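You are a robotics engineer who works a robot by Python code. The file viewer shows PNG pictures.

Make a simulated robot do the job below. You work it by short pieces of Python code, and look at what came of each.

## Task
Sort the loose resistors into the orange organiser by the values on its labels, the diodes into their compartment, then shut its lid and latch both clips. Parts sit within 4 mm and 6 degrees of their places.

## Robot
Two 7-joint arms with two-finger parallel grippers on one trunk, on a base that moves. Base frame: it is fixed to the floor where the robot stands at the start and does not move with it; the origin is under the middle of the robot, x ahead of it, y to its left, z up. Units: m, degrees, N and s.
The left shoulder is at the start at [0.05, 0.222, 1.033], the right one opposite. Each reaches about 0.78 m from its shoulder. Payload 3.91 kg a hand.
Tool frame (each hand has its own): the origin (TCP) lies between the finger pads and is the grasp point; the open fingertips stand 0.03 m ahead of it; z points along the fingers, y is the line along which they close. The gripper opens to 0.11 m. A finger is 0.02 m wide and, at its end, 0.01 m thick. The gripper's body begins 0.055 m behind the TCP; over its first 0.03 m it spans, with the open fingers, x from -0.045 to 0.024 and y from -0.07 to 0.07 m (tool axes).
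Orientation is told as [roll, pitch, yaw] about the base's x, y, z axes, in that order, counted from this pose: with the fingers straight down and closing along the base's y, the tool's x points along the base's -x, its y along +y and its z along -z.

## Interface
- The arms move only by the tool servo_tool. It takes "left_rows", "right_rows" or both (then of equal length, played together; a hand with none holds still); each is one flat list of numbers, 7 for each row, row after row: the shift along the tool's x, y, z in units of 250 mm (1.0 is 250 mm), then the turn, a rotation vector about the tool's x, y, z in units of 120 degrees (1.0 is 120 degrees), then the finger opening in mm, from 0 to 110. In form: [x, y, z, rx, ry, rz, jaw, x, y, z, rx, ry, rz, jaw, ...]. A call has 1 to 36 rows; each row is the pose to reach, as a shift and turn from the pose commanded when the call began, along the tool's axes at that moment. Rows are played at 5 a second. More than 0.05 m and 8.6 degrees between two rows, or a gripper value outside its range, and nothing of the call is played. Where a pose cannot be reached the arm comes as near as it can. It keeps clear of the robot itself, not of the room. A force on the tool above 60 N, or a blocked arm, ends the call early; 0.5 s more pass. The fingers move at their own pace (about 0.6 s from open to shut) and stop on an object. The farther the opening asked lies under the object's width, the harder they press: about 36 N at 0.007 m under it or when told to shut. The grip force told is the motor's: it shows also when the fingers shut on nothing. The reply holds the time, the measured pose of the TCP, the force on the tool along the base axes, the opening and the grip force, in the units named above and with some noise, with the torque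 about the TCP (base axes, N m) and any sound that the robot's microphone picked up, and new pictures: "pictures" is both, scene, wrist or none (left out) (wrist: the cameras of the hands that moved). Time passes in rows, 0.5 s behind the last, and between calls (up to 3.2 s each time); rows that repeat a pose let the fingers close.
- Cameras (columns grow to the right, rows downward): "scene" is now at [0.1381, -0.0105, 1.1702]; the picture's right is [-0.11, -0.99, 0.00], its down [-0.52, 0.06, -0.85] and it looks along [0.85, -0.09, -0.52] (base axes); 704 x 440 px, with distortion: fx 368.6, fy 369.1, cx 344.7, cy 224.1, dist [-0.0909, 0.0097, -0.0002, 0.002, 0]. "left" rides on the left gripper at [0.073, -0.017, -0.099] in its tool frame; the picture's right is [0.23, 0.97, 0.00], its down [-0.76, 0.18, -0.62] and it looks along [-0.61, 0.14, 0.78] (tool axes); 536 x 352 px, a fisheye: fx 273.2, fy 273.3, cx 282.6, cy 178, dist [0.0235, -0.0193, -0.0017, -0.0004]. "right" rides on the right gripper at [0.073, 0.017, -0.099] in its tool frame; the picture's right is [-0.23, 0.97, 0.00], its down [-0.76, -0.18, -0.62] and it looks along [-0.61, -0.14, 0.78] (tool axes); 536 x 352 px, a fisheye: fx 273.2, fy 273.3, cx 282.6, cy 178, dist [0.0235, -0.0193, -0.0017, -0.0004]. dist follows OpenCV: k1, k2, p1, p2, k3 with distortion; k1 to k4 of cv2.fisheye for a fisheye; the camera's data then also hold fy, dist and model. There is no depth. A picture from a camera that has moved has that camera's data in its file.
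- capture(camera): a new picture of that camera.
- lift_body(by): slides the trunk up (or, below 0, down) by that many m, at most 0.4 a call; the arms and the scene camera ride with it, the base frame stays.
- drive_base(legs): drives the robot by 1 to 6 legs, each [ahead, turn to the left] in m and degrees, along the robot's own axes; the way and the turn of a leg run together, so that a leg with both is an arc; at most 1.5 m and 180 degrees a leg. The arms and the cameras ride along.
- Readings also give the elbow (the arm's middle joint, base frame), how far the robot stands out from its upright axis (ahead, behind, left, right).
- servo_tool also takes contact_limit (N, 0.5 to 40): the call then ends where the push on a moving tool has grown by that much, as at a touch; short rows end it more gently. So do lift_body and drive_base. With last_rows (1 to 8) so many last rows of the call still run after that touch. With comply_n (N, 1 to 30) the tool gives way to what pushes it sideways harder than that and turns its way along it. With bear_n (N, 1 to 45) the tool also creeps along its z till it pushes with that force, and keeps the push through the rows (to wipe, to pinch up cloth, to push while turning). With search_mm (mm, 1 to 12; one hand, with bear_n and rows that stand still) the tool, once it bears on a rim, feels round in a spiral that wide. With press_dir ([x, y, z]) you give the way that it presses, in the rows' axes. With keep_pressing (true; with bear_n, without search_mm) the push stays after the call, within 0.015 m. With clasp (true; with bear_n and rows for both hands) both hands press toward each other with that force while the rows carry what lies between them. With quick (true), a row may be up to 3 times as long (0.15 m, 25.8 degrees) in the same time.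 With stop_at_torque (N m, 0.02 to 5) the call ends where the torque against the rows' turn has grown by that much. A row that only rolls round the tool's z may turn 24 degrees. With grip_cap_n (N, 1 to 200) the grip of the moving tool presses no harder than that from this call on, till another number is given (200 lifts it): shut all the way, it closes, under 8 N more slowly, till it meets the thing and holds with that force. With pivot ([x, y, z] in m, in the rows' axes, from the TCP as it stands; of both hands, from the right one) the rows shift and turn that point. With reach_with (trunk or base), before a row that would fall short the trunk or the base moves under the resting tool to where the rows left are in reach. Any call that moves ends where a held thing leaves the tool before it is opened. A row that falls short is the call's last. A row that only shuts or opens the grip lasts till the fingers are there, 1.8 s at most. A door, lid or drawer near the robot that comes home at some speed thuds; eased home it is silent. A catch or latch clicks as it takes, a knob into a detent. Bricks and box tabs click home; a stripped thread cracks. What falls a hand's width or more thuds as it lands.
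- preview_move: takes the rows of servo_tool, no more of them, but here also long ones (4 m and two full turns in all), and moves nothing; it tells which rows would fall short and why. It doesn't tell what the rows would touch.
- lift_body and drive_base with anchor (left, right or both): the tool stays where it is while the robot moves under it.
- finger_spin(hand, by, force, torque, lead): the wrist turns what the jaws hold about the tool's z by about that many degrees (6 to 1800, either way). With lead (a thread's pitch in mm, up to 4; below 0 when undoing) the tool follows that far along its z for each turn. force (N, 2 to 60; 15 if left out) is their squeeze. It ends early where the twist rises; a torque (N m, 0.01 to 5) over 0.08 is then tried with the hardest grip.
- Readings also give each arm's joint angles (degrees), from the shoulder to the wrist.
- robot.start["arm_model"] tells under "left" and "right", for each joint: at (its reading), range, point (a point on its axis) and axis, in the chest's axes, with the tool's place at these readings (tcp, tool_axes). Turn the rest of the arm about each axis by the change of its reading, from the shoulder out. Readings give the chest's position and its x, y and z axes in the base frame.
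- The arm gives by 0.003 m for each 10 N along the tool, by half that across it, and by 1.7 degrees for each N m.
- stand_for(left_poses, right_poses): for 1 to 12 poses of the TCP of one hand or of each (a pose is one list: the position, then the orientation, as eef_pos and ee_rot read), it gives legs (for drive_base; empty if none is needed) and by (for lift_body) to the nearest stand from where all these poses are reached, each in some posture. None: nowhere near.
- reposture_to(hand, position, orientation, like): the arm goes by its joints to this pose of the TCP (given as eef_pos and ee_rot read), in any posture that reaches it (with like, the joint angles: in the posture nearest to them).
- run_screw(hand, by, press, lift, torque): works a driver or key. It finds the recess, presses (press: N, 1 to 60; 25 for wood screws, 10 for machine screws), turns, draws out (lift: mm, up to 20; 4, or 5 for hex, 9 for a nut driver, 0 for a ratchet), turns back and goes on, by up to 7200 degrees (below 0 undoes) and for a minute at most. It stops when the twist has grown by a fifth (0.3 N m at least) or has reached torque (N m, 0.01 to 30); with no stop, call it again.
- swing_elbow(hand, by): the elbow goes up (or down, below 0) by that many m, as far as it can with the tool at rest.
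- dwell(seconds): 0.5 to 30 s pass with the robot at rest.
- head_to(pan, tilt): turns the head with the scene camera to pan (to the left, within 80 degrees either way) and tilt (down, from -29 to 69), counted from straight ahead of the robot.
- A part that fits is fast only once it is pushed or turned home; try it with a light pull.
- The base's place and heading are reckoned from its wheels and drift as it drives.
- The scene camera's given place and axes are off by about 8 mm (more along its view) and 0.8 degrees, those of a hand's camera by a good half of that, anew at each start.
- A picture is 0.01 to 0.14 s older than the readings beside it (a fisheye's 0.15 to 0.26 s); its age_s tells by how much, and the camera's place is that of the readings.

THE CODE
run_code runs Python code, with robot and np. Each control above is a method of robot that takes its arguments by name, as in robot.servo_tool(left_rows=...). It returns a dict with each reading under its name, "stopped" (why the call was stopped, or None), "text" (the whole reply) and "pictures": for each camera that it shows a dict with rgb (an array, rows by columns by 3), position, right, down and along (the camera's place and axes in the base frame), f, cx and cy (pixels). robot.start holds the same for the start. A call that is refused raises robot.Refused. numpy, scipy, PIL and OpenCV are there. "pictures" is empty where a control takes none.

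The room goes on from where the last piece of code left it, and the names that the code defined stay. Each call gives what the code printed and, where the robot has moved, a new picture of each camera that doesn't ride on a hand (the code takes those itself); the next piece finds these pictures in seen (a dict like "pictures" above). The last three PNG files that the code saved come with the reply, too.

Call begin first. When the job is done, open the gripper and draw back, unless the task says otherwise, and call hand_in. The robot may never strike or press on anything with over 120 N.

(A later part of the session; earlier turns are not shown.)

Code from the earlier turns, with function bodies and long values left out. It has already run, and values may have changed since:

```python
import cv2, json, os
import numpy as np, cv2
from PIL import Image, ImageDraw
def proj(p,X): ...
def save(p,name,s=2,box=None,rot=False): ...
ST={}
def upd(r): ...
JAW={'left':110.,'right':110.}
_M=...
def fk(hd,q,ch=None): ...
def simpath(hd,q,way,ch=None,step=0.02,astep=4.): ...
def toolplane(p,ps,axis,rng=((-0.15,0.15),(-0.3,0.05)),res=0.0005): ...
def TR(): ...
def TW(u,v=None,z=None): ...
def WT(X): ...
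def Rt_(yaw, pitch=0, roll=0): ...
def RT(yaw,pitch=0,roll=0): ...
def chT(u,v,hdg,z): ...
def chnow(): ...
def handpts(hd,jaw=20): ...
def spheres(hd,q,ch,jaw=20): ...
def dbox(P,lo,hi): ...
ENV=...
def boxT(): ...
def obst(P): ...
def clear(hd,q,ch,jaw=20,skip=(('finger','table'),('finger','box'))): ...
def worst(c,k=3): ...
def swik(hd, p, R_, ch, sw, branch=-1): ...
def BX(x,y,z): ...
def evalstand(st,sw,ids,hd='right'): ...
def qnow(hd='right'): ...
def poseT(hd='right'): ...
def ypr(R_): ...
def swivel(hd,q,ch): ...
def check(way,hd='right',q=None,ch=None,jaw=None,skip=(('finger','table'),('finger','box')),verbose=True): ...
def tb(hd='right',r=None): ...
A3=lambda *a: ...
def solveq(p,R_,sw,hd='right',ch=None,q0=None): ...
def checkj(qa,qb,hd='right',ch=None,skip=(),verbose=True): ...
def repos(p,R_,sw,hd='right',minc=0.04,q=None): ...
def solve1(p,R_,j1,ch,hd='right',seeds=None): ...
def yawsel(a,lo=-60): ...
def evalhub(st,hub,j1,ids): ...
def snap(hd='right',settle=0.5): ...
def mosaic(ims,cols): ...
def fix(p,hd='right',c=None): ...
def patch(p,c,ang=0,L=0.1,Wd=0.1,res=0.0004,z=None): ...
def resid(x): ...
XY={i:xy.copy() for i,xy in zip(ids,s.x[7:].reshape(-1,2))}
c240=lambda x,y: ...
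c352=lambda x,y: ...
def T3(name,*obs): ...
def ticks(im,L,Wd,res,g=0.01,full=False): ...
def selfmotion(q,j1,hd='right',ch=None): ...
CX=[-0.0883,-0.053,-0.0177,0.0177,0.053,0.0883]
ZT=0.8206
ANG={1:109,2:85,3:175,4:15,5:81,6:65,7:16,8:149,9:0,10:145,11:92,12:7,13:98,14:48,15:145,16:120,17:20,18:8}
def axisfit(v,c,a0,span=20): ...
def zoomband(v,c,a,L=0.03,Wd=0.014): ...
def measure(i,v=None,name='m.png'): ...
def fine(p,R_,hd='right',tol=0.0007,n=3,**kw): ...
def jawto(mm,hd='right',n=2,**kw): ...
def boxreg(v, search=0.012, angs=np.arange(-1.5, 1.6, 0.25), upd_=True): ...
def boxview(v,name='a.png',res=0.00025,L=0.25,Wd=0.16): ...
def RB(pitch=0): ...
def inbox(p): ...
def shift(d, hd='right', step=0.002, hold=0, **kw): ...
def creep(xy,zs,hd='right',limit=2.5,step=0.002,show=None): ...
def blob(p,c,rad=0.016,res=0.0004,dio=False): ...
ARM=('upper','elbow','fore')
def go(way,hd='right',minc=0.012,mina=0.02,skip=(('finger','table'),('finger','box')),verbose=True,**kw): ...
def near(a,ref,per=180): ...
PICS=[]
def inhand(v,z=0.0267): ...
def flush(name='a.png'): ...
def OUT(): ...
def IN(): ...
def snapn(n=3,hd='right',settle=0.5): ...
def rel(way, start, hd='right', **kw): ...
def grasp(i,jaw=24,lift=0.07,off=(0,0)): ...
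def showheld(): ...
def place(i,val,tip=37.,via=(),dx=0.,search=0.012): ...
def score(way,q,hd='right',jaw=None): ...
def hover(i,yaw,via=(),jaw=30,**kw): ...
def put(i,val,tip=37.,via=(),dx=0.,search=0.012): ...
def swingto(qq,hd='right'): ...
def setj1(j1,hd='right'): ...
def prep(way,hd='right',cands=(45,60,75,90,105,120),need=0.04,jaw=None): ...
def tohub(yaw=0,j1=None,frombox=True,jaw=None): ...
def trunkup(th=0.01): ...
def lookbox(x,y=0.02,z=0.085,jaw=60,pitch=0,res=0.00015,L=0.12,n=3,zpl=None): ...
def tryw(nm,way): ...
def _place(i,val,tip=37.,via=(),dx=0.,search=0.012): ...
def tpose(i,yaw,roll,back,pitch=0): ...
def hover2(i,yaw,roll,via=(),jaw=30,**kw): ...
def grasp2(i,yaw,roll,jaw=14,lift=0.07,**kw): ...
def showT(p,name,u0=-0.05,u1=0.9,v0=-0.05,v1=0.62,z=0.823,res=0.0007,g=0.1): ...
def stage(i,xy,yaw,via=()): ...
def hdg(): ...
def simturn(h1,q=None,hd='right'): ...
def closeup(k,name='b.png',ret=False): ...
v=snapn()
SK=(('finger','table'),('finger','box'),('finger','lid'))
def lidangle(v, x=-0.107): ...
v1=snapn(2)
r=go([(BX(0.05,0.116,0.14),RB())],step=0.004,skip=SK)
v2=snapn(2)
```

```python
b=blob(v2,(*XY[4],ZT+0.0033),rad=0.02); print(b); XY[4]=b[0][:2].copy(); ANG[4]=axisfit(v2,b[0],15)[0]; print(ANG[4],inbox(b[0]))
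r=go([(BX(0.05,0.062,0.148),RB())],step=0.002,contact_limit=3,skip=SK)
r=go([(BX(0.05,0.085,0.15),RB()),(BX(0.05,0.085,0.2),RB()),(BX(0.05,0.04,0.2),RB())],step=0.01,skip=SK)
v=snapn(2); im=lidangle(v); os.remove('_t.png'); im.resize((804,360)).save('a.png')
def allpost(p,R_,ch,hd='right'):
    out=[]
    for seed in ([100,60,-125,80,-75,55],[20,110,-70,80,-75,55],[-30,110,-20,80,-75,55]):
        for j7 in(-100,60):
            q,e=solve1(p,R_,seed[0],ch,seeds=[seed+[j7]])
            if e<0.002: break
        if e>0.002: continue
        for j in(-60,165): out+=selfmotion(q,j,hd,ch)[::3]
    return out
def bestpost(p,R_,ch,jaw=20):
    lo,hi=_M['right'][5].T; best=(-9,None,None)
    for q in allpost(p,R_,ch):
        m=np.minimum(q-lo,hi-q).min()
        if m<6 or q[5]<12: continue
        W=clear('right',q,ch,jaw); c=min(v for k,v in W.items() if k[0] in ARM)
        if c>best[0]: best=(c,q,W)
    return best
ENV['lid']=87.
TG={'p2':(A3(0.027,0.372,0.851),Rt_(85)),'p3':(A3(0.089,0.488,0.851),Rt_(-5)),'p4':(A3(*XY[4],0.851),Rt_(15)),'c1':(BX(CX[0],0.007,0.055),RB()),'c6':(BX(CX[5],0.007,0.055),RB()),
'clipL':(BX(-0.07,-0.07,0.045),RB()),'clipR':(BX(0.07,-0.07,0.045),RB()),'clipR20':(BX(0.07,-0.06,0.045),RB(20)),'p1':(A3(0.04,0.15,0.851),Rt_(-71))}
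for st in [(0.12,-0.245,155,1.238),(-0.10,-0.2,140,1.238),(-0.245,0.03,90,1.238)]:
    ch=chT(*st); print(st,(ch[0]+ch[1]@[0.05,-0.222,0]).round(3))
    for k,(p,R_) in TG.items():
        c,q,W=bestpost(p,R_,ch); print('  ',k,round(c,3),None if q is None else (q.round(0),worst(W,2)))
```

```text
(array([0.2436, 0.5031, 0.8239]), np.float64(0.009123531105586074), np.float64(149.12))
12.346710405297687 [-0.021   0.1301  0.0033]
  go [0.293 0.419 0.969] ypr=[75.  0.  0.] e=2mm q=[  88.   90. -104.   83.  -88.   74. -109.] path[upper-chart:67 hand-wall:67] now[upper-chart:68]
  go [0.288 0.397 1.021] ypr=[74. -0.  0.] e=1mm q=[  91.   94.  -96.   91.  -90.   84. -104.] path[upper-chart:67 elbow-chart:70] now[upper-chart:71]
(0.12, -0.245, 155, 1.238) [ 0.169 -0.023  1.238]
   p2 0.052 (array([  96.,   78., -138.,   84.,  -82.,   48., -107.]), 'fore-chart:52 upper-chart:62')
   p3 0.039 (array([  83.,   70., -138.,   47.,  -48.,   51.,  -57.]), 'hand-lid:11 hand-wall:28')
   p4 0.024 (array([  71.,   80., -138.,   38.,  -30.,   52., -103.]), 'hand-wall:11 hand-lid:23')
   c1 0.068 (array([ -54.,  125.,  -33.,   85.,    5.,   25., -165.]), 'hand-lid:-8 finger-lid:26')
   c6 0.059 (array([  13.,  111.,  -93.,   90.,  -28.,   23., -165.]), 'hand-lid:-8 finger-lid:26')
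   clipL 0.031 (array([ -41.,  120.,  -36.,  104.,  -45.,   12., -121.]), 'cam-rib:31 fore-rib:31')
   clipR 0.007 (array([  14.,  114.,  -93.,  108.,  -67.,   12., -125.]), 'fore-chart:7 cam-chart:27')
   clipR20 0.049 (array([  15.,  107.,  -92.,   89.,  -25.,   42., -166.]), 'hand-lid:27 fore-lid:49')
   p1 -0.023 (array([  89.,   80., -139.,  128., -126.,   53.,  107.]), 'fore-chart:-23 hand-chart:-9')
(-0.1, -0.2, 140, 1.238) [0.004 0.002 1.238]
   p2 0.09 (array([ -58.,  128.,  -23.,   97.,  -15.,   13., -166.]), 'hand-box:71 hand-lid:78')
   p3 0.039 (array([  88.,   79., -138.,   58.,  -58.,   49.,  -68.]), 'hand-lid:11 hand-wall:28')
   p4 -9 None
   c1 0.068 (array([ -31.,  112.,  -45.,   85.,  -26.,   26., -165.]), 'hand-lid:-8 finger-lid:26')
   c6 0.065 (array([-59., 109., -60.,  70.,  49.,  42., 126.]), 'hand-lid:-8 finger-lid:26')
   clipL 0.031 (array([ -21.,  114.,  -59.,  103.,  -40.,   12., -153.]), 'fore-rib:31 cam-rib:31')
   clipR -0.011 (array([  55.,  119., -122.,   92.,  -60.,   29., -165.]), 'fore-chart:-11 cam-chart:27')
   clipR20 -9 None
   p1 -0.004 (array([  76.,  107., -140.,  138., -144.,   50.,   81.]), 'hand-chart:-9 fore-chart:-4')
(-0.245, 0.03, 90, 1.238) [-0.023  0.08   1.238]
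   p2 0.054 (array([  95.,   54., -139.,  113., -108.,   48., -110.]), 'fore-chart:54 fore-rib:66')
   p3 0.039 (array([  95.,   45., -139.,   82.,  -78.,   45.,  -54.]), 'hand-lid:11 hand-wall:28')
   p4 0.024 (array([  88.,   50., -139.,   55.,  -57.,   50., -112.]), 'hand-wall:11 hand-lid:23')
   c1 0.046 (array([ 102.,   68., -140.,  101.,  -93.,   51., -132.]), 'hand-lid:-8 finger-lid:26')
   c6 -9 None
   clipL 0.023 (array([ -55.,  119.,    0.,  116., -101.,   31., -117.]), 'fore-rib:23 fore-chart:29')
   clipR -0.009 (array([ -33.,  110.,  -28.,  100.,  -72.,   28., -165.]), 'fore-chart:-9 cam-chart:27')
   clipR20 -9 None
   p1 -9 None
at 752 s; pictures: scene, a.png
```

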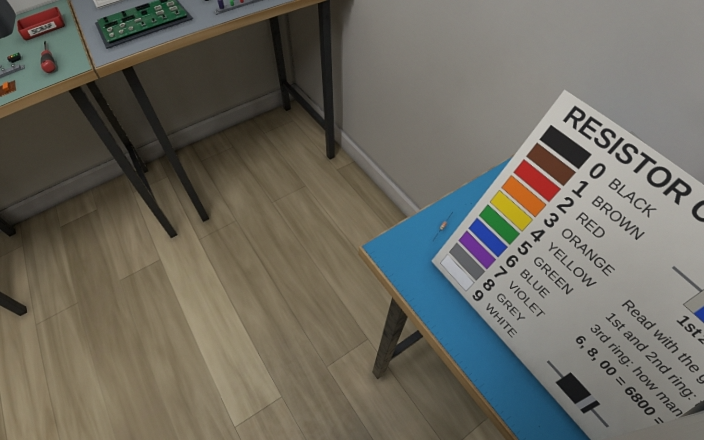

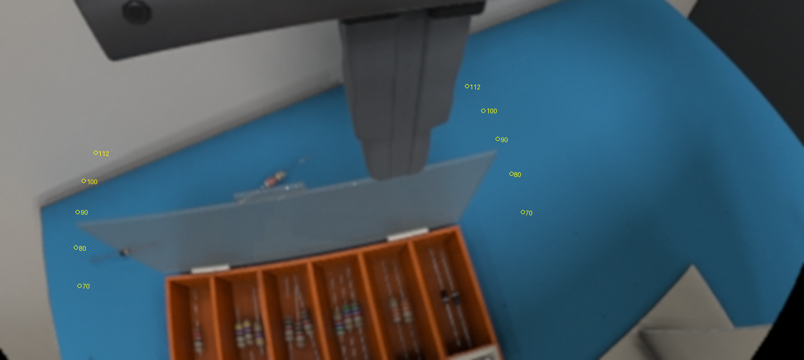

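```python
def simdrive(legs,hd='right'):
    c=chnow()[0].copy(); a=hdg(); W={}; WL={}
    for d,t in legs:
        n=max(2,int(abs(d)/0.02),int(abs(t)/3))
        for _ in range(n):
            a+=t/n/2; c[:2]+=d/n*np.array([np.cos(np.radians(a)),np.sin(np.radians(a))]); a+=t/n/2
            ch=chT(c[0],c[1],a,c[2])
            for hh,D_ in(('right',W),('left',WL)):
                for k,v in clear(hh,qnow(hh),ch,JAW[hh],()).items(): D_[k]=min(D_.get(k,9),v)
    print('simdrive end',c.round(3),round(a,1),'R:',worst(W,3),'L:',worst(WL,2)); return min(min(W.values()),min(WL.values()))
go([(A3(0.33,0.40,1.11),Rt_(75))],jaw=20)
legs=[[0,179-hdg()],[0.225,0],[0,-23]]
if simdrive(legs)>0.03:
    r=upd(robot.drive_base(legs=[[0,float(legs[0][1]-0.6)]])); print(r['stopped'],chnow()[0],hdg())
    r=upd(robot.drive_base(legs=[[0.222,0]])); print(r['stopped'],chnow()[0],hdg())
    r=upd(robot.drive_base(legs=[[0,float((156-hdg()%360)/1.025)]])); print(r['stopped'],chnow()[0],hdg()); tb()
```

```text
go [0.33  0.401 1.115] ypr=[75.  0.  0.] e=6mm q=[  97.   99.  -84.   91.  -91.  103. -109.] path[finger-lid:50 upper-chart:72] now[upper-chart:71]
simdrive end [ 0.123 -0.246  1.238] 156.0 R: upper-chart:66 elbow-chart:68 fore-chart:90 L: finger-rib:492 finger-chart:500
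None [ 0.3486 -0.2495  1.2381] 178.67762136691326
stopped in leg 1: the robot was blocked (the scanner: something stands in the base's way); the commanded pose is now the measured one [ 0.1501 -0.2455  1.2407] 179.00183574687875
None [ 0.1502 -0.2453  1.2407] 156.0018782489114
  t=762.4 T=[0.1139 0.4052 1.1114] ypr=[76.8  0.   0.2] F=[0.8 0.  0.3] gap=0.02 gf=0.1 q=[  97.   99.  -84.   91.  -91.  103. -109.] sw=80 chz=1.241
at 762 s; pictures: scene
```

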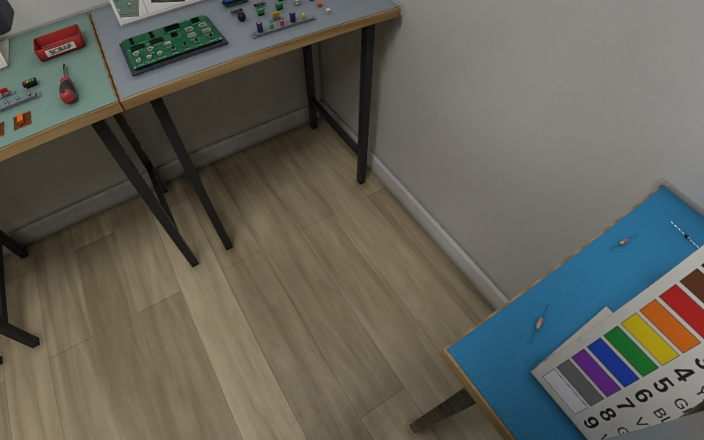

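```python
go([(A3(0.12,0.385,1.02),RB(10))],jaw=100); va=snapn(); boxreg(va,search=0.02)
go([(A3(0.07,0.38,1.02),Rt_(-10)),(A3(0.03,0.33,1.03),Rt_(-85))],astep=8); vb=snapn()
ims=[showT(v,None,-0.05,0.35,0.05,0.6,res=0.0007,g=0.05) for v in (va,vb)]
Image.fromarray(np.hstack(ims)).save('a.png'); save(vb,'b.png',2.5,rot=True,box=(0,0,536,240))
XY[1]=A3(0.045,0.148)
for i in (1,2,3):
    for v in (va,vb):
        b=blob(v,(*XY[i],ZT+0.003),rad=0.02)
        if b: print(i,b[0].round(4),axisfit(v,b[0],ANG[i]))
```

```text
go [0.118 0.386 1.018] ypr=[75. 10.  0.] e=3mm q=[  88.  101.  -95.   89.  -80.   87. -111.] path[finger-lid:65 elbow-chart:68] now[elbow-chart:70]
  boxreg score 0.95 dx=-0.3 dy=0.6 da=0.00
  go [0.031 0.329 1.035] ypr=[-85.   0.  -0.] e=5mm q=[ 80.  93. -82. 106. -90.  88.  74.] path[finger-lid:60 hand-chart:65] now[upper-chart:66]
1 [0.0475 0.1398 0.8236] (109.04259901878665, 22.752577319587633)
2 [0.0353 0.3794 0.8236] (82.55042605975622, 17.536082474226802)
2 [0.0351 0.3776 0.8236] (82.83324621014114, 18.927835051546392)
3 [0.1007 0.4947 0.8236] (173.8042524468444, 24.690721649484537)
at 770 s; pictures: scene, a.png, b.png
```

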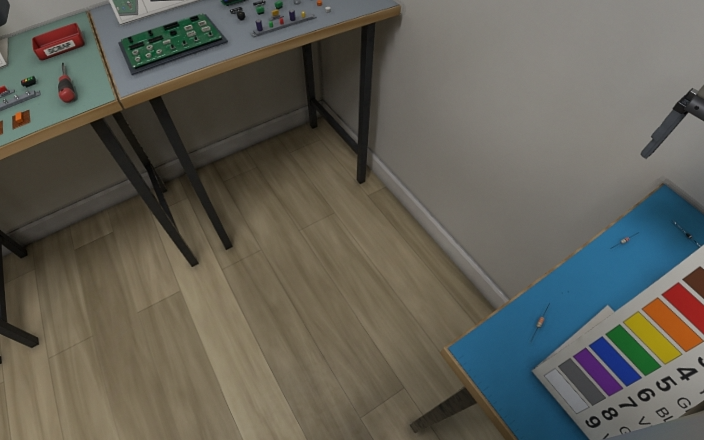

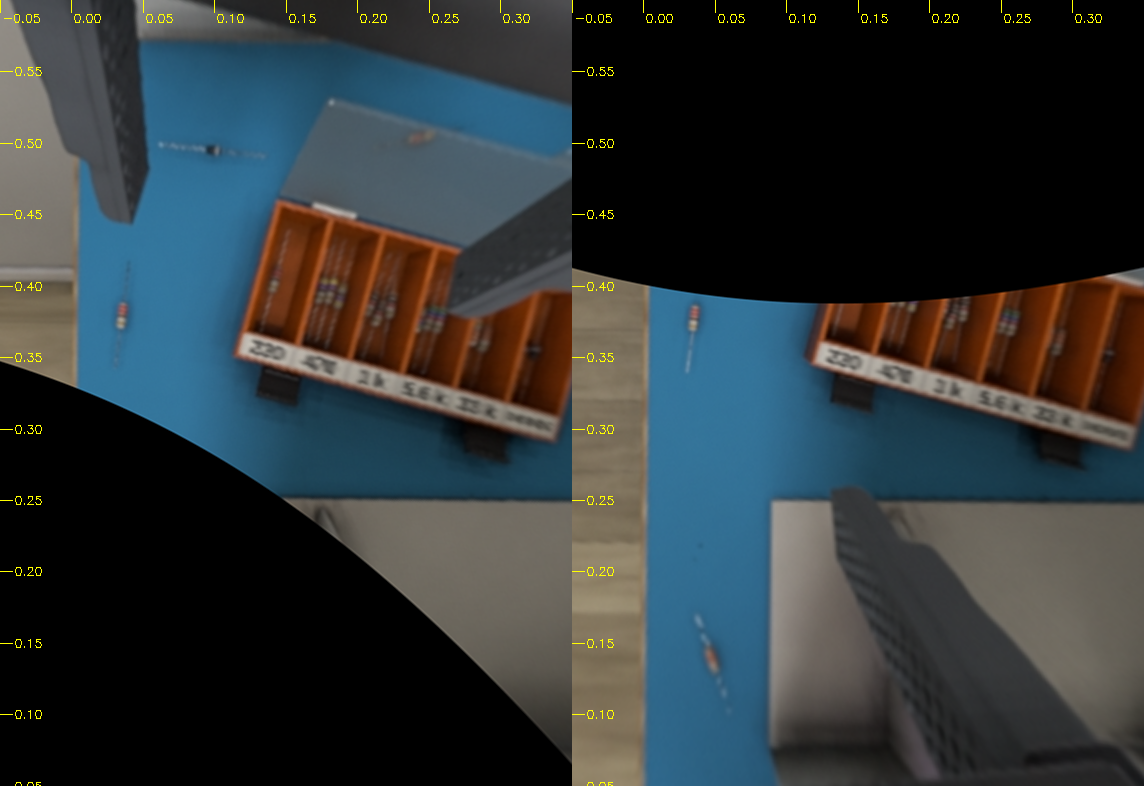

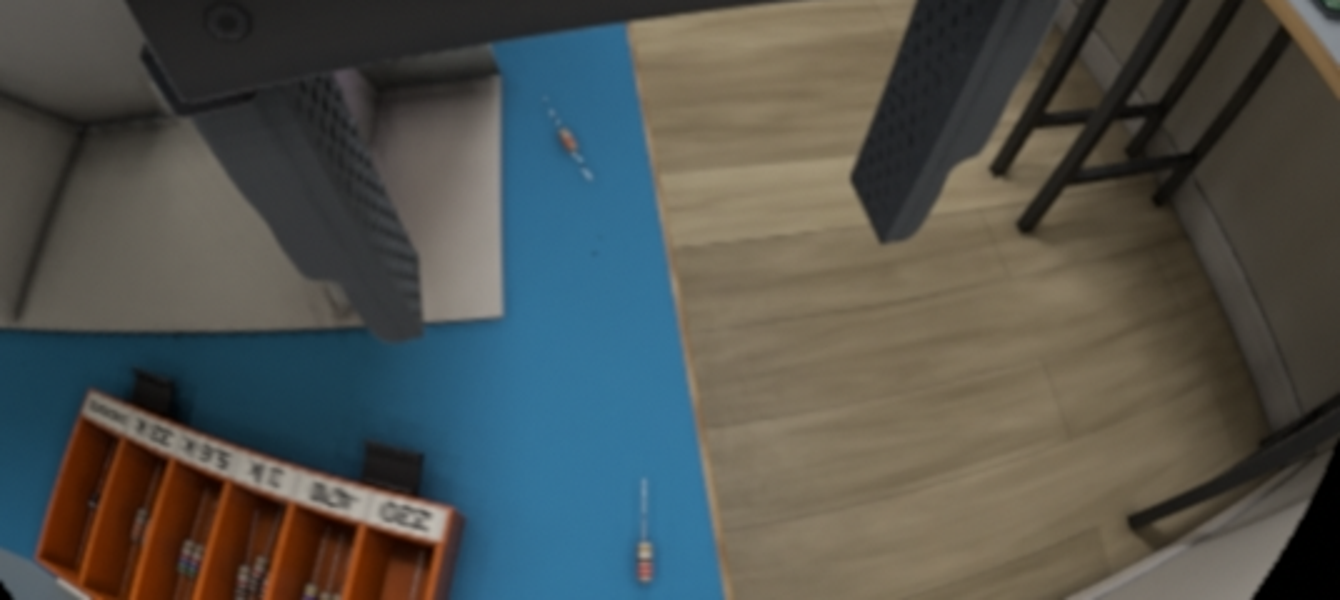

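```python
ENV.update(ch_u=(0.087,0.512),ribs=(0.173,0.428),wall=0.575,ch_b=0.074,ch_t=(0.22,1.10))
XY[1]=A3(0.0475,0.140); ANG[1]=109; XY[2]=A3(0.035,0.378); ANG[2]=82.7; XY[3]=A3(0.1007,0.4947); ANG[3]=174; XY[4]=A3(0.245,0.504)
go([(A3(0.04,0.38,1.0),Rt_(-85))],jaw=24)
q=qnow(); QS={j:selfmotion(q,j)[-1] for j in (30,45,60,75,90,105,120)}; print({j:a.round(0) for j,a in QS.items()})
def tryw(nm,way,jaw=20):
    for j,qq in QS.items():
        q2,err,c,m,W=check(way,q=qq,jaw=jaw,verbose=False)
        if err<0.01: print(nm,'J1',j,f'err {err:.3f} lim {m:.0f}',q2.round(0),worst(W,4))
for yaw,roll in [(-6,0),(-186,0),(-186,-5)]:
    tryw(f'3 {yaw} {roll}',[(A3(0.06,0.44,1.0),Rt_((yaw-85)/2)),tpose(3,yaw,roll,0.14),tpose(3,yaw,roll,0)])
```

```text
go [0.042 0.38  0.999] ypr=[-85.   0.  -0.] e=2mm q=[ 76.  90. -85.  93. -90.  82.  64.] path[upper-chart:62 elbow-chart:68] now[upper-chart:63]
{30: array([ 31.,  90., -40.,  93., -90.,  81.,  64.]), 45: array([ 45.,  90., -54.,  93., -90.,  81.,  64.]), 60: array([ 60.,  90., -69.,  93., -90.,  82.,  64.]), 75: array([ 75.,  90., -84.,  93., -90.,  82.,  64.]), 90: array([ 90.,  90., -98.,  93., -90.,  82.,  64.]), 105: array([ 104.,   90., -113.,   93.,  -90.,   82.,   64.]), 120: array([ 120.,   90., -128.,   93.,  -91.,   82.,   64.])}
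3 -6 0 J1 30 err 0.000 lim 29 [ 31.  68. -41.  43. -98.  71. -51.] elbow-chart:-20 upper-chart:-17 fore-chart:5 hand-lid:9
3 -6 0 J1 45 err 0.000 lim 31 [ 38.  70. -57.  43. -89.  68. -50.] upper-chart:-6 elbow-chart:-6 hand-lid:9 fore-chart:15
3 -6 0 J1 60 err 0.000 lim 32 [ 48.  71. -74.  43. -80.  64. -51.] upper-chart:4 elbow-chart:8 hand-lid:9 hand-wall:24
3 -6 0 J1 75 err 0.000 lim 33 [ 57.  72. -90.  43. -72.  61. -52.] hand-lid:9 upper-chart:13 elbow-chart:18 hand-wall:24
3 -6 0 J1 90 err 0.000 lim 33 [  66.   71. -106.   43.  -64.   58.  -53.] hand-lid:9 upper-chart:22 hand-wall:24 elbow-chart:28
3 -6 0 J1 105 err 0.000 lim 26 [  73.   70. -120.   43.  -56.   56.  -55.] hand-lid:9 hand-wall:24 upper-chart:29 cam-wall:30
3 -6 0 J1 120 err 0.000 lim 12 [  79.   69. -133.   43.  -48.   54.  -57.] hand-lid:9 hand-wall:24 cam-wall:30 upper-chart:35
3 -186 0 J1 30 err 0.000 lim 29 [ 31.  68. -41.  43. -98.  71. 129.] elbow-chart:-20 upper-chart:-18 fore-chart:5 cam-lid:7
3 -186 0 J1 45 err 0.000 lim 31 [ 38.  70. -57.  43. -89.  68. 130.] upper-chart:-6 elbow-chart:-6 cam-lid:7 fore-chart:15
3 -186 0 J1 60 err 0.000 lim 32 [ 48.  71. -74.  43. -80.  64. 129.] upper-chart:5 cam-lid:7 elbow-chart:8 hand-lid:18
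3 -186 0 J1 75 err 0.000 lim 33 [ 57.  72. -91.  43. -72.  61. 128.] cam-lid:7 upper-chart:14 hand-lid:18 elbow-chart:19
3 -186 0 J1 90 err 0.000 lim 33 [  66.   71. -107.   43.  -64.   58.  127.] cam-lid:7 hand-lid:18 upper-chart:22 hand-wall:24
3 -186 0 J1 105 err 0.000 lim 26 [  73.   70. -121.   43.  -56.   56.  125.] cam-lid:7 hand-lid:18 hand-wall:24 upper-chart:29
3 -186 0 J1 120 err 0.000 lim 11 [  80.   69. -133.   43.  -48.   54.  123.] cam-lid:7 hand-lid:18 hand-wall:24 upper-chart:35
3 -186 -5 J1 30 err 0.000 lim 27 [ 27.  72. -44.  52. -97.  64. 137.] elbow-chart:-9 upper-chart:-7 cam-lid:-5 fore-chart:10
3 -186 -5 J1 45 err 0.000 lim 27 [ 36.  74. -60.  52. -90.  61. 137.] cam-lid:-5 upper-chart:4 elbow-chart:6 hand-lid:19
3 -186 -5 J1 60 err 0.000 lim 27 [ 48.  75. -78.  52. -84.  58. 137.] cam-lid:-5 upper-chart:15 elbow-chart:18 hand-lid:19
3 -186 -5 J1 75 err 0.000 lim 27 [ 59.  76. -94.  52. -78.  55. 137.] cam-lid:-5 hand-lid:19 upper-chart:23 elbow-chart:29
3 -186 -5 J1 90 err 0.000 lim 27 [  69.   75. -110.   52.  -72.   52.  136.] cam-lid:-5 hand-lid:19 upper-chart:31 hand-wall:32
3 -186 -5 J1 105 err 0.000 lim 23 [  78.   74. -124.   52.  -65.   50.  134.] cam-lid:-5 hand-lid:19 hand-wall:32 finger-lid:34
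3 -186 -5 J1 120 err 0.000 lim 8 [  86.   72. -138.   52.  -58.   47.  133.] cam-lid:-5 hand-lid:19 hand-wall:32 finger-lid:34
at 771 s; pictures: scene
```

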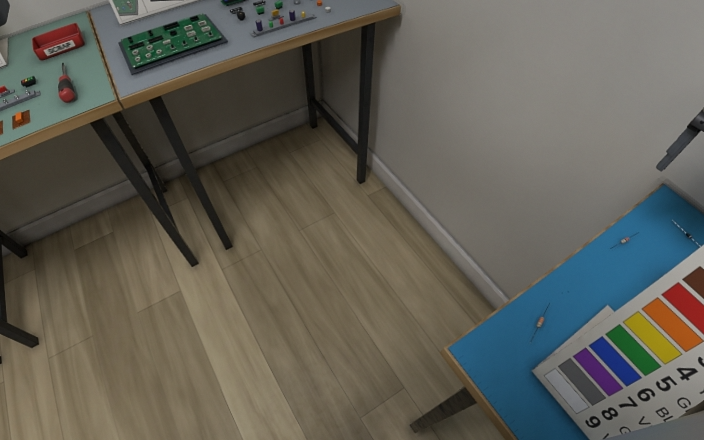

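```python
try:
    go([(A3(0.06,0.44,1.0),Rt_(-45)),(A3(0.092,0.494,0.99),Rt_(-6))],jaw=22)
    prep([tpose(3,-6,0,0)],cands=(80,85,90,95,100),jaw=22)
    r=go([(A3(0.097,0.4947,ZT+0.047),Rt_(-6))],step=0.008,minc=0.005,contact_limit=4,hold=1); print(r['stopped'])
    v,im=measure(3,name=None); PICS.append(im); save(v,'b.png',2,rot=True,box=(0,0,536,240))
    print(check([tpose(3,-6,0,0)])[2])
finally: flush()
```

```text
go [0.092 0.493 0.993] ypr=[-6. -0. -0.] e=3mm q=[ 72.  83. -81.  59. -88.  82. -42.] path[hand-wall:25 cam-wall:31] now[fore-wall:36]
  prep [ 0.04   0.012 35.652  0.   ] -> [ 100.   83. -114.   59.  -81.   79.  -43.] [ 0.056  0.028 27.316  0.   ]
   swung 0.015 [ 85.  83. -96.  59. -85.  80. -42.] chz 1.2362 
  go [0.096 0.496 0.866] ypr=[-6.  0. -0.] e=2mm q=[  64.   72. -101.   43.  -68.   61.  -51.] path[hand-lid:11 hand-wall:24] now[upper-chart:28]
None
  part 3: [0.1013 0.4929 0.8233] moved [ 0.0006 -0.0018] area 38 angle 174.3 (was 174.0) score 25.6
  sim q=[  62.   71. -101.   43.  -66.   58.  -53.] sw=123 err=0.0000 limit J4:41 | hand-lid:7 upper-chart:23 hand-wall:26 elbow-chart:29
0.006786734932394385
at 784 s; pictures: scene, b.png, a.png
```

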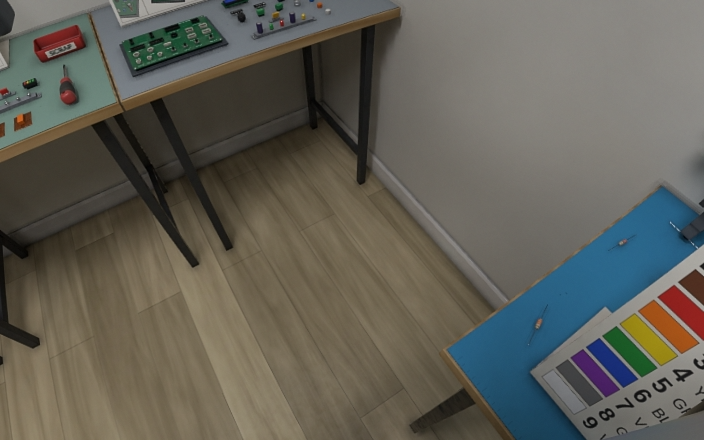

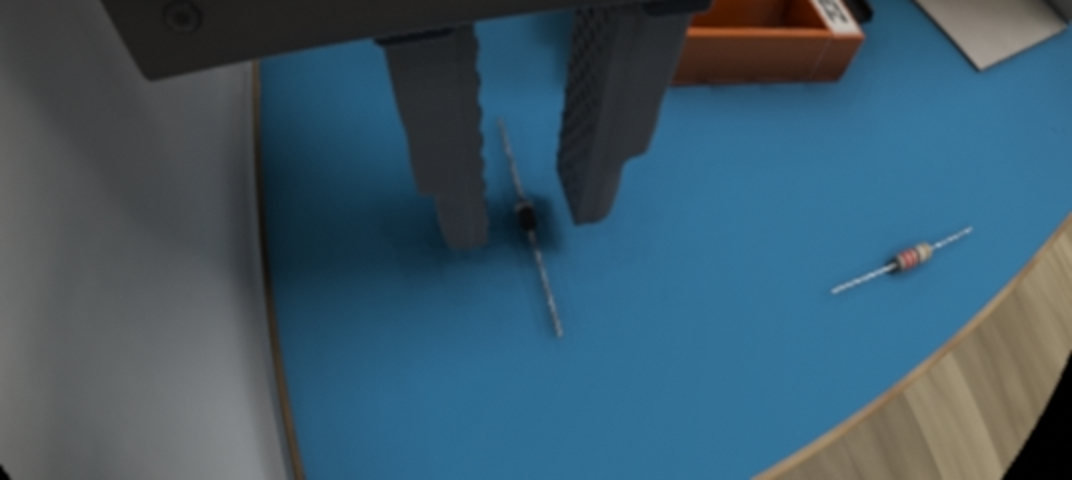

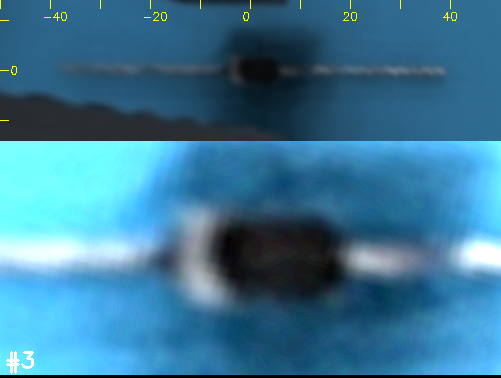

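```python
try:
    setj1(76)
    grasp(3,jaw=20,lift=0.06,off=(-0.002,0))
    stage(3,(0.068,0.365),82,via=[(A3(0.06,0.48,0.93),Rt_(-6)),(A3(0.05,0.39,0.93),Rt_(20)),(A3(0.055,0.365,0.93),Rt_(82))])
    go([(A3(0.06,0.37,1.0),Rt_(50))],jaw=20)
finally: flush()
q=qnow(); QS={j:selfmotion(q,j)[-1] for j in (45,60,75,90,105,120)}; print({j:a.round(0) for j,a in QS.items()})
for yaw,roll in [(12,0),(5,5),(12,5)]:
    R_=Rt_(yaw,0,roll); c=A3(*XY[4],ZT+0.003)-0.027*R_[:,2]
    tryw(f'4 {yaw} {roll}',[(A3(0.15,0.42,1.02),Rt_(20)),(c+[0,0,0.16],R_),(c,)])
```

```text
Traceback (most recent call last):
  File "code96", line 3, in <module>
    setj1(76)
    ~~~~~^^^^
AssertionError
at 784 s; pictures: none, as the robot has not moved
```

```python
def armclear(path,hd='right'):
    ch=chnow(); return min(min(v for k,v in clear(hd,a,ch,JAW[hd]).items() if k[0] in ARM) for a in path[::2]+[path[-1]])
def setj1(j1,hd='right'):
    path=selfmotion(qnow(hd),j1,hd); c=armclear(path,hd); assert c>0.018,c
    swingto(path[-1],hd)
def prep(way,hd='right',cands=(45,60,75,90,105,120),need=0.04,jaw=None):
    q=qnow(hd); s0=score(way,q,hd,jaw)
    if s0[1]>=need and s0[2]>=9 and s0[3]<0.003: return
    best=(s0[0]+0.004,None,s0); ch=chnow()
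    for j1 in cands:
        path=selfmotion(q,j1,hd); qq=path[-1]
        if np.abs(qq-q).max()<5 or armclear(path,hd)<0.02: continue
        dz=np.diff([fk(hd,a,ch)[2][3][2] for a in path])
        if not((dz>=-1e-4).all() or (dz<=1e-4).all()) or abs(dz.sum())<0.008: continue
        s=score(way,qq,hd,jaw)
        if s[0]>best[0]: best=(s[0],qq,s)
    print('  prep',np.round(s0,3),'->',None if best[1] is None else best[1].round(0),np.round(best[2],3))
    if best[1] is not None: swingto(best[1],hd)
try:
    setj1(76)
    v,im=measure(3,name=None)
    grasp(3,jaw=20,lift=0.06,off=(-0.002,0))
    stage(3,(0.068,0.365),82,via=[(A3(0.06,0.48,0.93),Rt_(-6)),(A3(0.05,0.39,0.93),Rt_(20)),(A3(0.055,0.365,0.93),Rt_(82))])
    go([(A3(0.06,0.37,1.0),Rt_(50))],jaw=20)
finally: flush()
q=qnow(); QS={j:selfmotion(q,j)[-1] for j in (45,60,75,90,105,120)}; print({j:a.round(0) for j,a in QS.items()})
for yaw,roll in [(12,0),(8,5)]:
    R_=Rt_(yaw,0,roll); c=A3(*XY[4],ZT+0.003)-0.027*R_[:,2]
    tryw(f'4 {yaw} {roll}',[(A3(0.15,0.42,1.02),Rt_(20)),(c+[0,0,0.16],R_),(c,)])
```

```text
swung 0.013 [  79.   71. -124.   45.  -57.   57.  -53.] chz 1.2352 
  part 3: [0.1001 0.4931 0.8233] moved [-0.0012  0.0002] area 42 angle 174.5 (was 174.3) score 27.8
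  touch z=0.8498 off=[1.4 1. ] stopped=True
  gap 0.0046 F [-0.4, -1.0, 0.1]
  held gap 0.0047
  go [0.068 0.365 0.923] ypr=[82. -0.  0.] e=3mm q=[  92.   92. -115.   95.  -92.   66. -102.] path[hand-lid:27 hand-wall:28] now[fore-chart:55]
  laid at [0.0673 0.363  0.8502] stopped=True
  go [0.059 0.372 1.   ] ypr=[50. -0.  0.] e=2mm q=[  93.   94. -102.   97.  -92.   82.  -71.] path[fore-chart:57 upper-chart:59] now[upper-chart:62]
{45: array([ 45.,  95., -57.,  97., -88.,  78., -71.]), 60: array([ 60.,  94., -70.,  97., -89.,  80., -71.]), 75: array([ 76.,  94., -85.,  97., -91.,  81., -71.]), 90: array([ 90.,  94., -99.,  97., -91.,  82., -71.]), 105: array([ 105.,   94., -112.,   97.,  -92.,   83.,  -71.]), 120: array([ 120.,   95., -126.,   97.,  -94.,   84.,  -72.])}
4 12 0 J1 45 err 0.000 lim 38 [ 36.  83. -84.  41. -54.  56. -90.] hand-wall:14 hand-lid:23 fore-wall:26 upper-chart:27
4 12 0 J1 60 err 0.000 lim 36 [ 47.  83. -98.  41. -50.  55. -91.] hand-wall:14 hand-lid:23 fore-wall:26 finger-lid:28
4 12 0 J1 75 err 0.000 lim 32 [  59.   82. -115.   41.  -44.   54.  -92.] hand-wall:14 hand-lid:23 fore-wall:26 finger-lid:28
4 12 0 J1 90 err 0.000 lim 16 [  70.   81. -131.   41.  -38.   53.  -94.] hand-wall:14 hand-lid:23 fore-wall:26 finger-lid:28
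4 12 0 J1 105 err 0.000 lim 0 [  80.   79. -147.   41.  -30.   51.  -97.] hand-wall:14 hand-lid:23 fore-wall:26 finger-lid:28
4 12 0 J1 120 err 0.007 lim 0 [  80.   79. -147.   41.  -30.   51.  -97.] hand-wall:12 elbow-chart:21 hand-lid:23 fore-wall:25
4 8 5 J1 45 err 0.000 lim 38 [ 39.  88. -90.  51. -55.  47. -81.] hand-lid:14 hand-wall:22 finger-lid:27 cam-lid:35
4 8 5 J1 60 err 0.000 lim 36 [  52.   87. -104.   51.  -53.   46.  -82.] hand-lid:14 hand-wall:22 finger-lid:27 cam-lid:35
4 8 5 J1 75 err 0.000 lim 27 [  66.   87. -120.   51.  -51.   46.  -82.] hand-lid:14 hand-wall:22 finger-lid:27 cam-lid:35
4 8 5 J1 90 err 0.000 lim 10 [  81.   86. -137.   51.  -48.   45.  -83.] hand-lid:14 hand-wall:22 finger-lid:27 cam-lid:35
4 8 5 J1 105 err 0.001 lim 0 [  89.   86. -147.   51.  -46.   44.  -84.] hand-lid:14 hand-wall:22 finger-lid:27 cam-lid:35
at 806 s; pictures: scene, a.png
```

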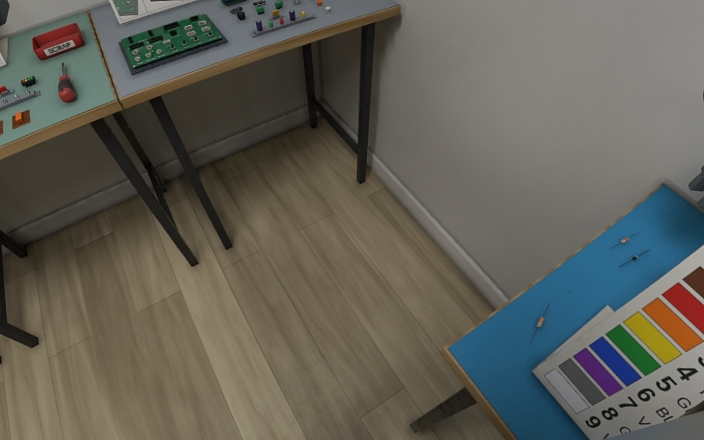

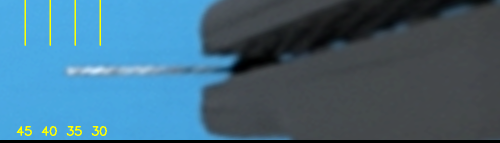

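```python
try:
    R_=Rt_(12,0,3); c=A3(*XY[4],ZT+0.003)-0.027*R_[:,2]
    go([(A3(0.15,0.40,1.025),Rt_(20)),(A3(0.25,0.42,1.025),R_)],jaw=22)
    W4=[(c+[0,-0.004,0.17],R_),(c,)]
    prep(W4,cands=(55,65,75,85),need=0.05,jaw=22)
    go(W4[:1])
    r=go([(c+[0,0,0.019],R_)],step=0.008,minc=0.008,contact_limit=4,hold=1); print(r['stopped'])
    v,im=measure(4,name=None); PICS.append(im); save(v,'b.png',2,rot=True,box=(0,0,536,240))
    check([tpose(4,12,3,0)])
finally: flush()
```

```text
go [0.253 0.418 1.025] ypr=[12. -0.  3.] e=4mm q=[100. 120. -98.  92. -96.  88. -63.] path[finger-lid:36 elbow-chart:55] now[elbow-chart:52]
  prep [0.037 0.037 0.    0.   ] -> [ 86. 119. -93.  92. -90.  81. -63.] [ 0.065  0.037 17.08   0.   ]
   swung 0.033 [ 88. 119. -94.  92. -91.  82. -62.] chz 1.2382 
  go [0.241 0.5   1.02 ] ypr=[12.  0.  3.] e=5mm q=[ 88. 103. -95.  65. -87.  81. -74.] path[hand-wall:22 finger-lid:35] now[fore-wall:40]
  go [0.249 0.503 0.87 ] ypr=[12. -0.  3.] e=4mm q=[  74.   89. -123.   51.  -55.   51.  -85.] path[hand-wall:18 hand-lid:20] now[fore-wall:37]
None
  part 4: [0.2449 0.5023 0.8239] moved [-0.0001 -0.0017] area 136 angle 12.0 (was 12.3) score 17.5
  sim q=[  70.   86. -126.   48.  -47.   48.  -89.] sw=143 err=0.0000 limit J3:21 | hand-lid:17 hand-wall:20 cam-lid:33 fore-wall:39
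at 817 s; pictures: scene, b.png, a.png
```

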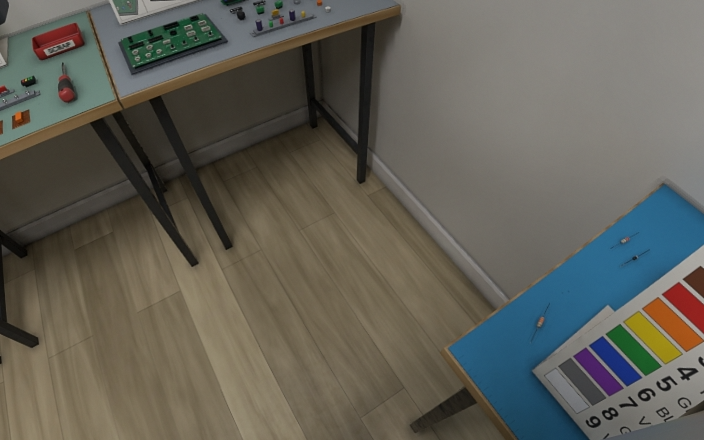

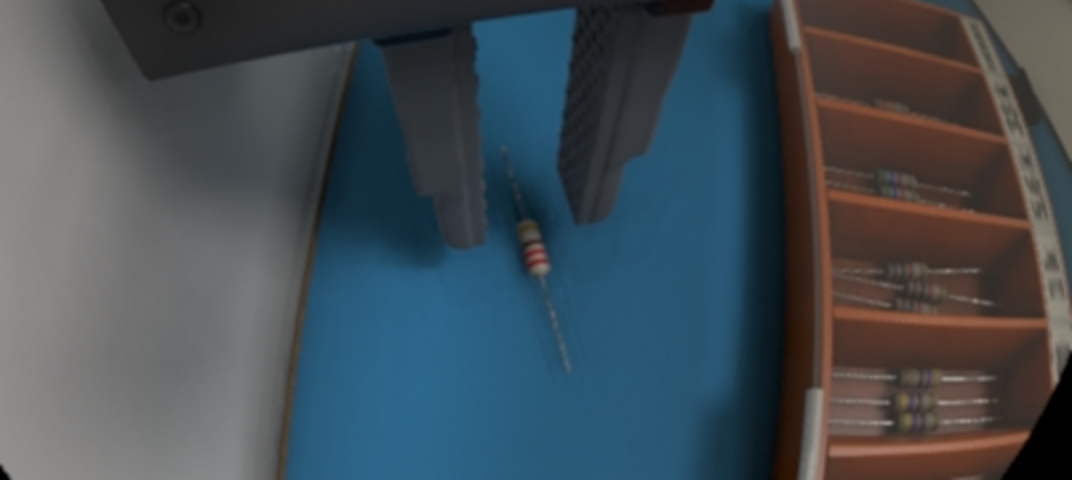

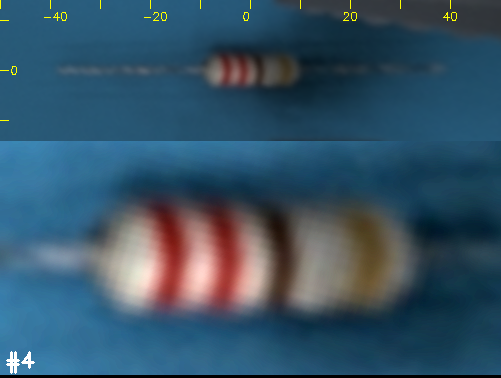

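```python
try:
    grasp2(4,12,3,jaw=16,lift=0.05)
    p,R_=poseT()
    go([(A3(p[0],p[1]-0.004,1.025),R_)],step=0.025,minc=0.008)
    RP=Rt_(ENV['box_a'])
    go([(BX(-0.03,0.012,0.205),RP),(BX(-0.03,0.012,0.15),RP)],step=0.02)
    r=go([(BX(-0.03,0.067,0.15),RP)],step=0.003,contact_limit=3,skip=SK); print(r['stopped'])
    ENV['lid']=106.
    go([(BX(-0.03,0.0,0.16),RP)],step=0.01,skip=SK)
    go([(BX(-0.05,0.0,0.17),RB())])
    v=snapn(2); im=lidangle(v); os.remove('_t.png'); im.resize((804,360)).save('b.png'); showheld()
finally: flush()
```

```text
touch off(tool)=[ 1.3 -0.3 -0.5] stopped=True
  gap 0.0054 F [-0.3, 0.2, 0.4]
  held gap 0.0054
  go [0.245 0.493 1.023] ypr=[12. -0.  3.] e=3mm q=[ 83. 105. -90.  68. -86.  82. -74.] path[hand-lid:23 hand-wall:25] now[fore-wall:45]
  go [0.206 0.393 0.969] ypr=[-15.   0.  -0.] e=2mm q=[ 81. 113. -99.  96. -88.  72. -27.] path[finger-lid:22 hand-wall:42] now[fore-chart:68]
  go [0.216 0.444 0.973] ypr=[-15.   0.   0.] e=4mm q=[ 80. 107. -98.  82. -85.  73. -36.] path[hand-lid:67 cam-wall:68] now[elbow-chart:73]
None
  go [0.2   0.382 0.981] ypr=[-15.  -0.  -0.] e=2mm q=[ 83. 114. -98.  99. -89.  75. -24.] path[fore-chart:72 elbow-chart:75] now[fore-chart:68]
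  go [0.18  0.385 0.99 ] ypr=[75. -0. -0.] e=1mm q=[  78.  112.  -93.  100.  -88.   76. -111.] path[cam-rib:61 finger-lid:66] now[fore-chart:73]
  held gap 0.0051
at 840 s; pictures: scene, b.png, a.png
```

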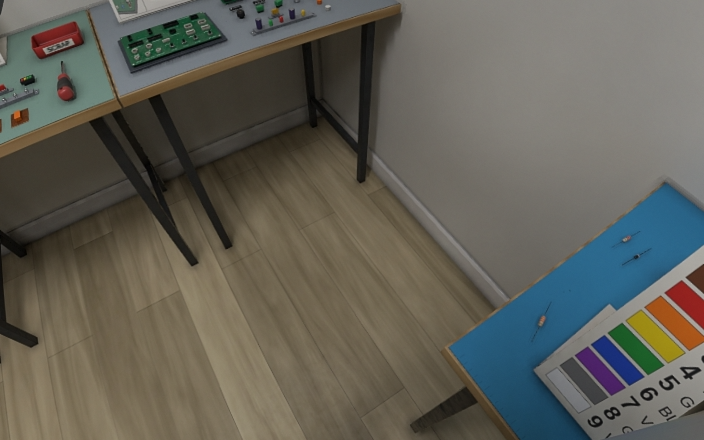

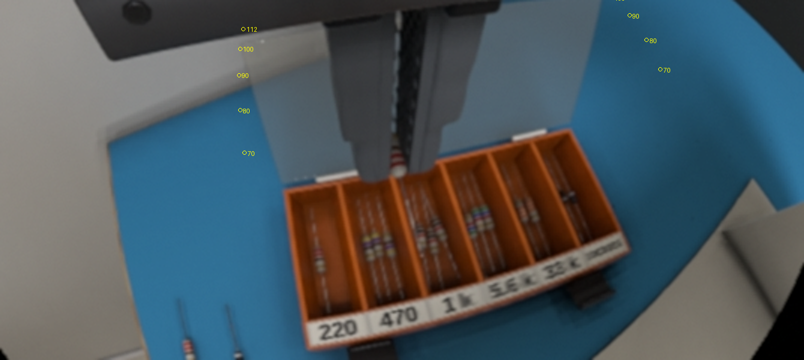

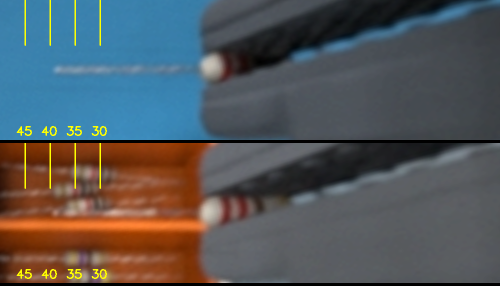

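```python
try:
    put(4,'220',39,dx=0.0062)
    hover(2,83,via=[(A3(0.07,0.375,0.93),Rt_(83))],jaw=24); grasp(2,jaw=18)
finally: flush()
```

```text
go [0.153 0.4   0.887] ypr=[75.  0. -0.] e=2mm q=[  72.   98. -105.   87.  -85.   57. -111.] path[hand-lid:28 finger-lid:36] now[fore-chart:50]
  boxreg score 0.98 dx=2.1 dy=-0.6 da=0.00
  boxreg score 0.98 dx=-1.2 dy=-0.6 da=0.00
  boxreg score 0.98 dx=0.6 dy=0.3 da=0.00
  release at [-0.1  0.3 62.1] 
  go [0.035 0.38  0.917] ypr=[83.  0. -0.] e=4mm q=[  73.   85.  -95.   88.  -90.   68. -104.] path[hand-lid:42 finger-lid:48] now[upper-chart:46]
  prep [ 0.06   0.032 47.905  0.   ] -> [ 105.   84. -130.   88.  -87.   65. -104.] [ 0.074  0.048 12.731  0.   ]
   swung 0.015 [  86.   85. -111.   88.  -89.   66. -104.] chz 1.2357 
  go [0.034 0.375 0.871] ypr=[83.  0.  0.] e=4mm q=[  80.   80. -114.   83.  -87.   56. -104.] path[fore-chart:47 upper-chart:48] now[fore-chart:48]
  part 2: [0.0362 0.3786 0.8239] moved [0.0012 0.0006] area 134 angle 82.7 (was 82.7) score 28.0
  touch z=0.8511 off=[ 0.7 -0.5] stopped=True
  gap 0.0048 F [0.5, -0.1, -0.2]
  held gap 0.005
at 862 s; pictures: scene, a.png
```

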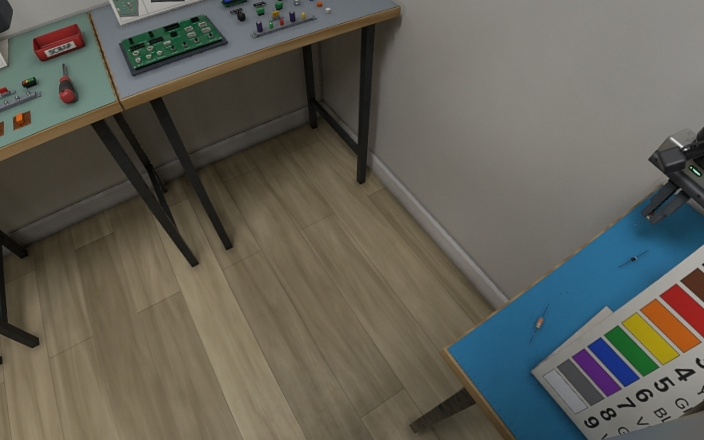

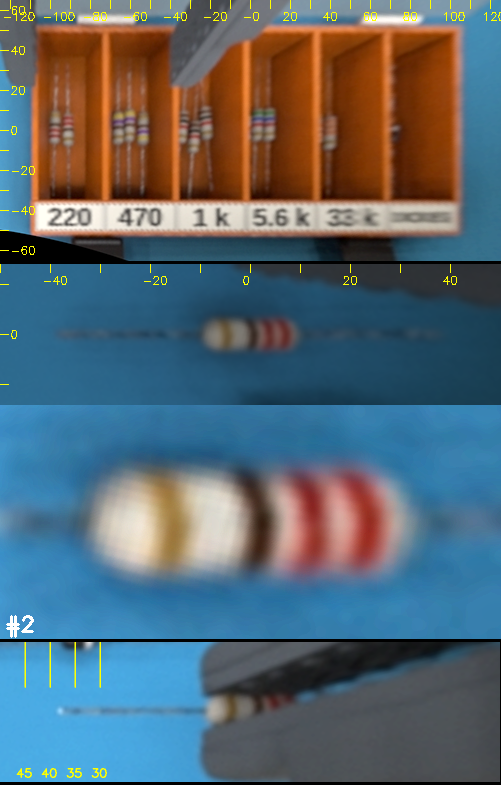

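```python
try:
    put(2,'220',38,via=[(A3(0.08,0.38,0.93),RB())],dx=0.0055)
    hover(3,82,via=[(A3(0.09,0.37,0.93),Rt_(82))],jaw=24); grasp(3,jaw=18)
finally: flush()
```

```text
go [0.079 0.38  0.929] ypr=[75. -0.  0.] e=1mm q=[  84.   93. -107.   93.  -91.   67.  -99.] path[upper-chart:60 fore-chart:63] now[fore-chart:62]
  go [0.151 0.4   0.888] ypr=[74. -0. -0.] e=2mm q=[  78.   97. -112.   87.  -86.   57. -111.] path[hand-lid:28 finger-lid:36] now[fore-chart:53]
  boxreg score 0.98 dx=0.0 dy=0.3 da=0.00
  boxreg score 0.98 dx=0.0 dy=-0.3 da=0.00
  release at [ 0.9 -1.6 59.3] 
  go [0.069 0.363 0.92 ] ypr=[82. -0. -1.] e=2mm q=[  78.   92. -103.   96.  -93.   66. -102.] path[hand-lid:44 finger-lid:50] now[fore-chart:56]
  prep [ 0.065  0.037 38.157  0.   ] -> None [ 0.065  0.037 38.157  0.   ]
  go [0.066 0.359 0.869] ypr=[82. -0.  0.] e=4mm q=[  72.   87. -106.   91.  -92.   56. -102.] path[fore-chart:42 upper-chart:51] now[fore-chart:42]
  part 3: [0.0673 0.3639 0.8233] moved [-0.     0.001] area 41 angle 81.4 (was 82.0) score 32.9
  touch z=0.8499 off=[-1.1  3. ] stopped=True
  gap 0.0043 F [-0.2, -0.4, -0.2]
  held gap 0.0044
at 881 s; pictures: scene, a.png
```

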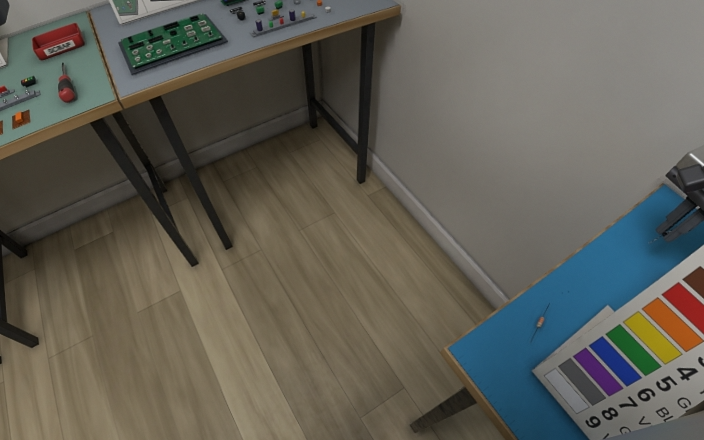

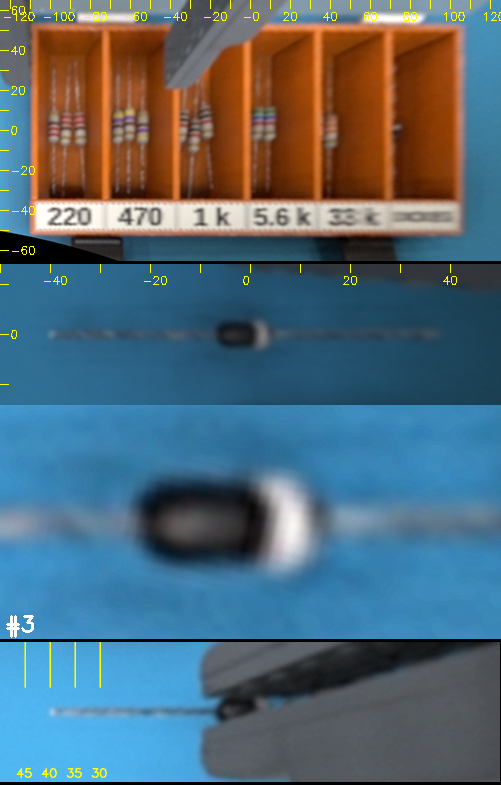

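```python
go([(A3(0.10,0.375,0.94),RB()),(BX(0.0,0.0,0.12),RB())])
prep([(BX(CX[5],0.007,0.1),RB()),(BX(CX[5],0.007,0.055),)],cands=(15,30,45,60,75),need=0.045)
go([(BX(CX[5]-0.012,0.012,0.095),RB())])
v=snapn(3); boxreg(v)
im=patch(v,BX((CX[4]+CX[5])/2,0.007,0),ENV['box_a'],0.09,0.10,0.00016,z=ZT+0.007)[0]
Image.fromarray(ticks(np.clip(255*(im/255.*1.7)**0.85,0,255).astype(np.uint8),0.09,0.10,0.00016,0.005)).save('b.png')
```

```text
go [0.231 0.371 0.94 ] ypr=[75. -0. -0.] e=1mm q=[  75.  116. -103.  100.  -88.   63. -117.] path[cam-rib:37 finger-lid:57] now[fore-chart:61]
  prep [ 0.05   0.022 20.776  0.   ] -> [  15.  118.  -72.  100.  -58.   37. -127.] [ 0.082  0.054 26.41   0.   ]
   swung 0.095 [  18.  117.  -73.  100.  -61.   38. -125.] chz 1.2362 
  go [0.308 0.363 0.917] ypr=[75. -0. -0.] e=2mm q=[  26.  118.  -92.   96.  -52.   32. -142.] path[hand-lid:35 finger-lid:39] now[fore-chart:76]
  boxreg score 0.81 dx=-2.4 dy=1.2 da=-0.50
at 886 s; pictures: scene, b.png
```

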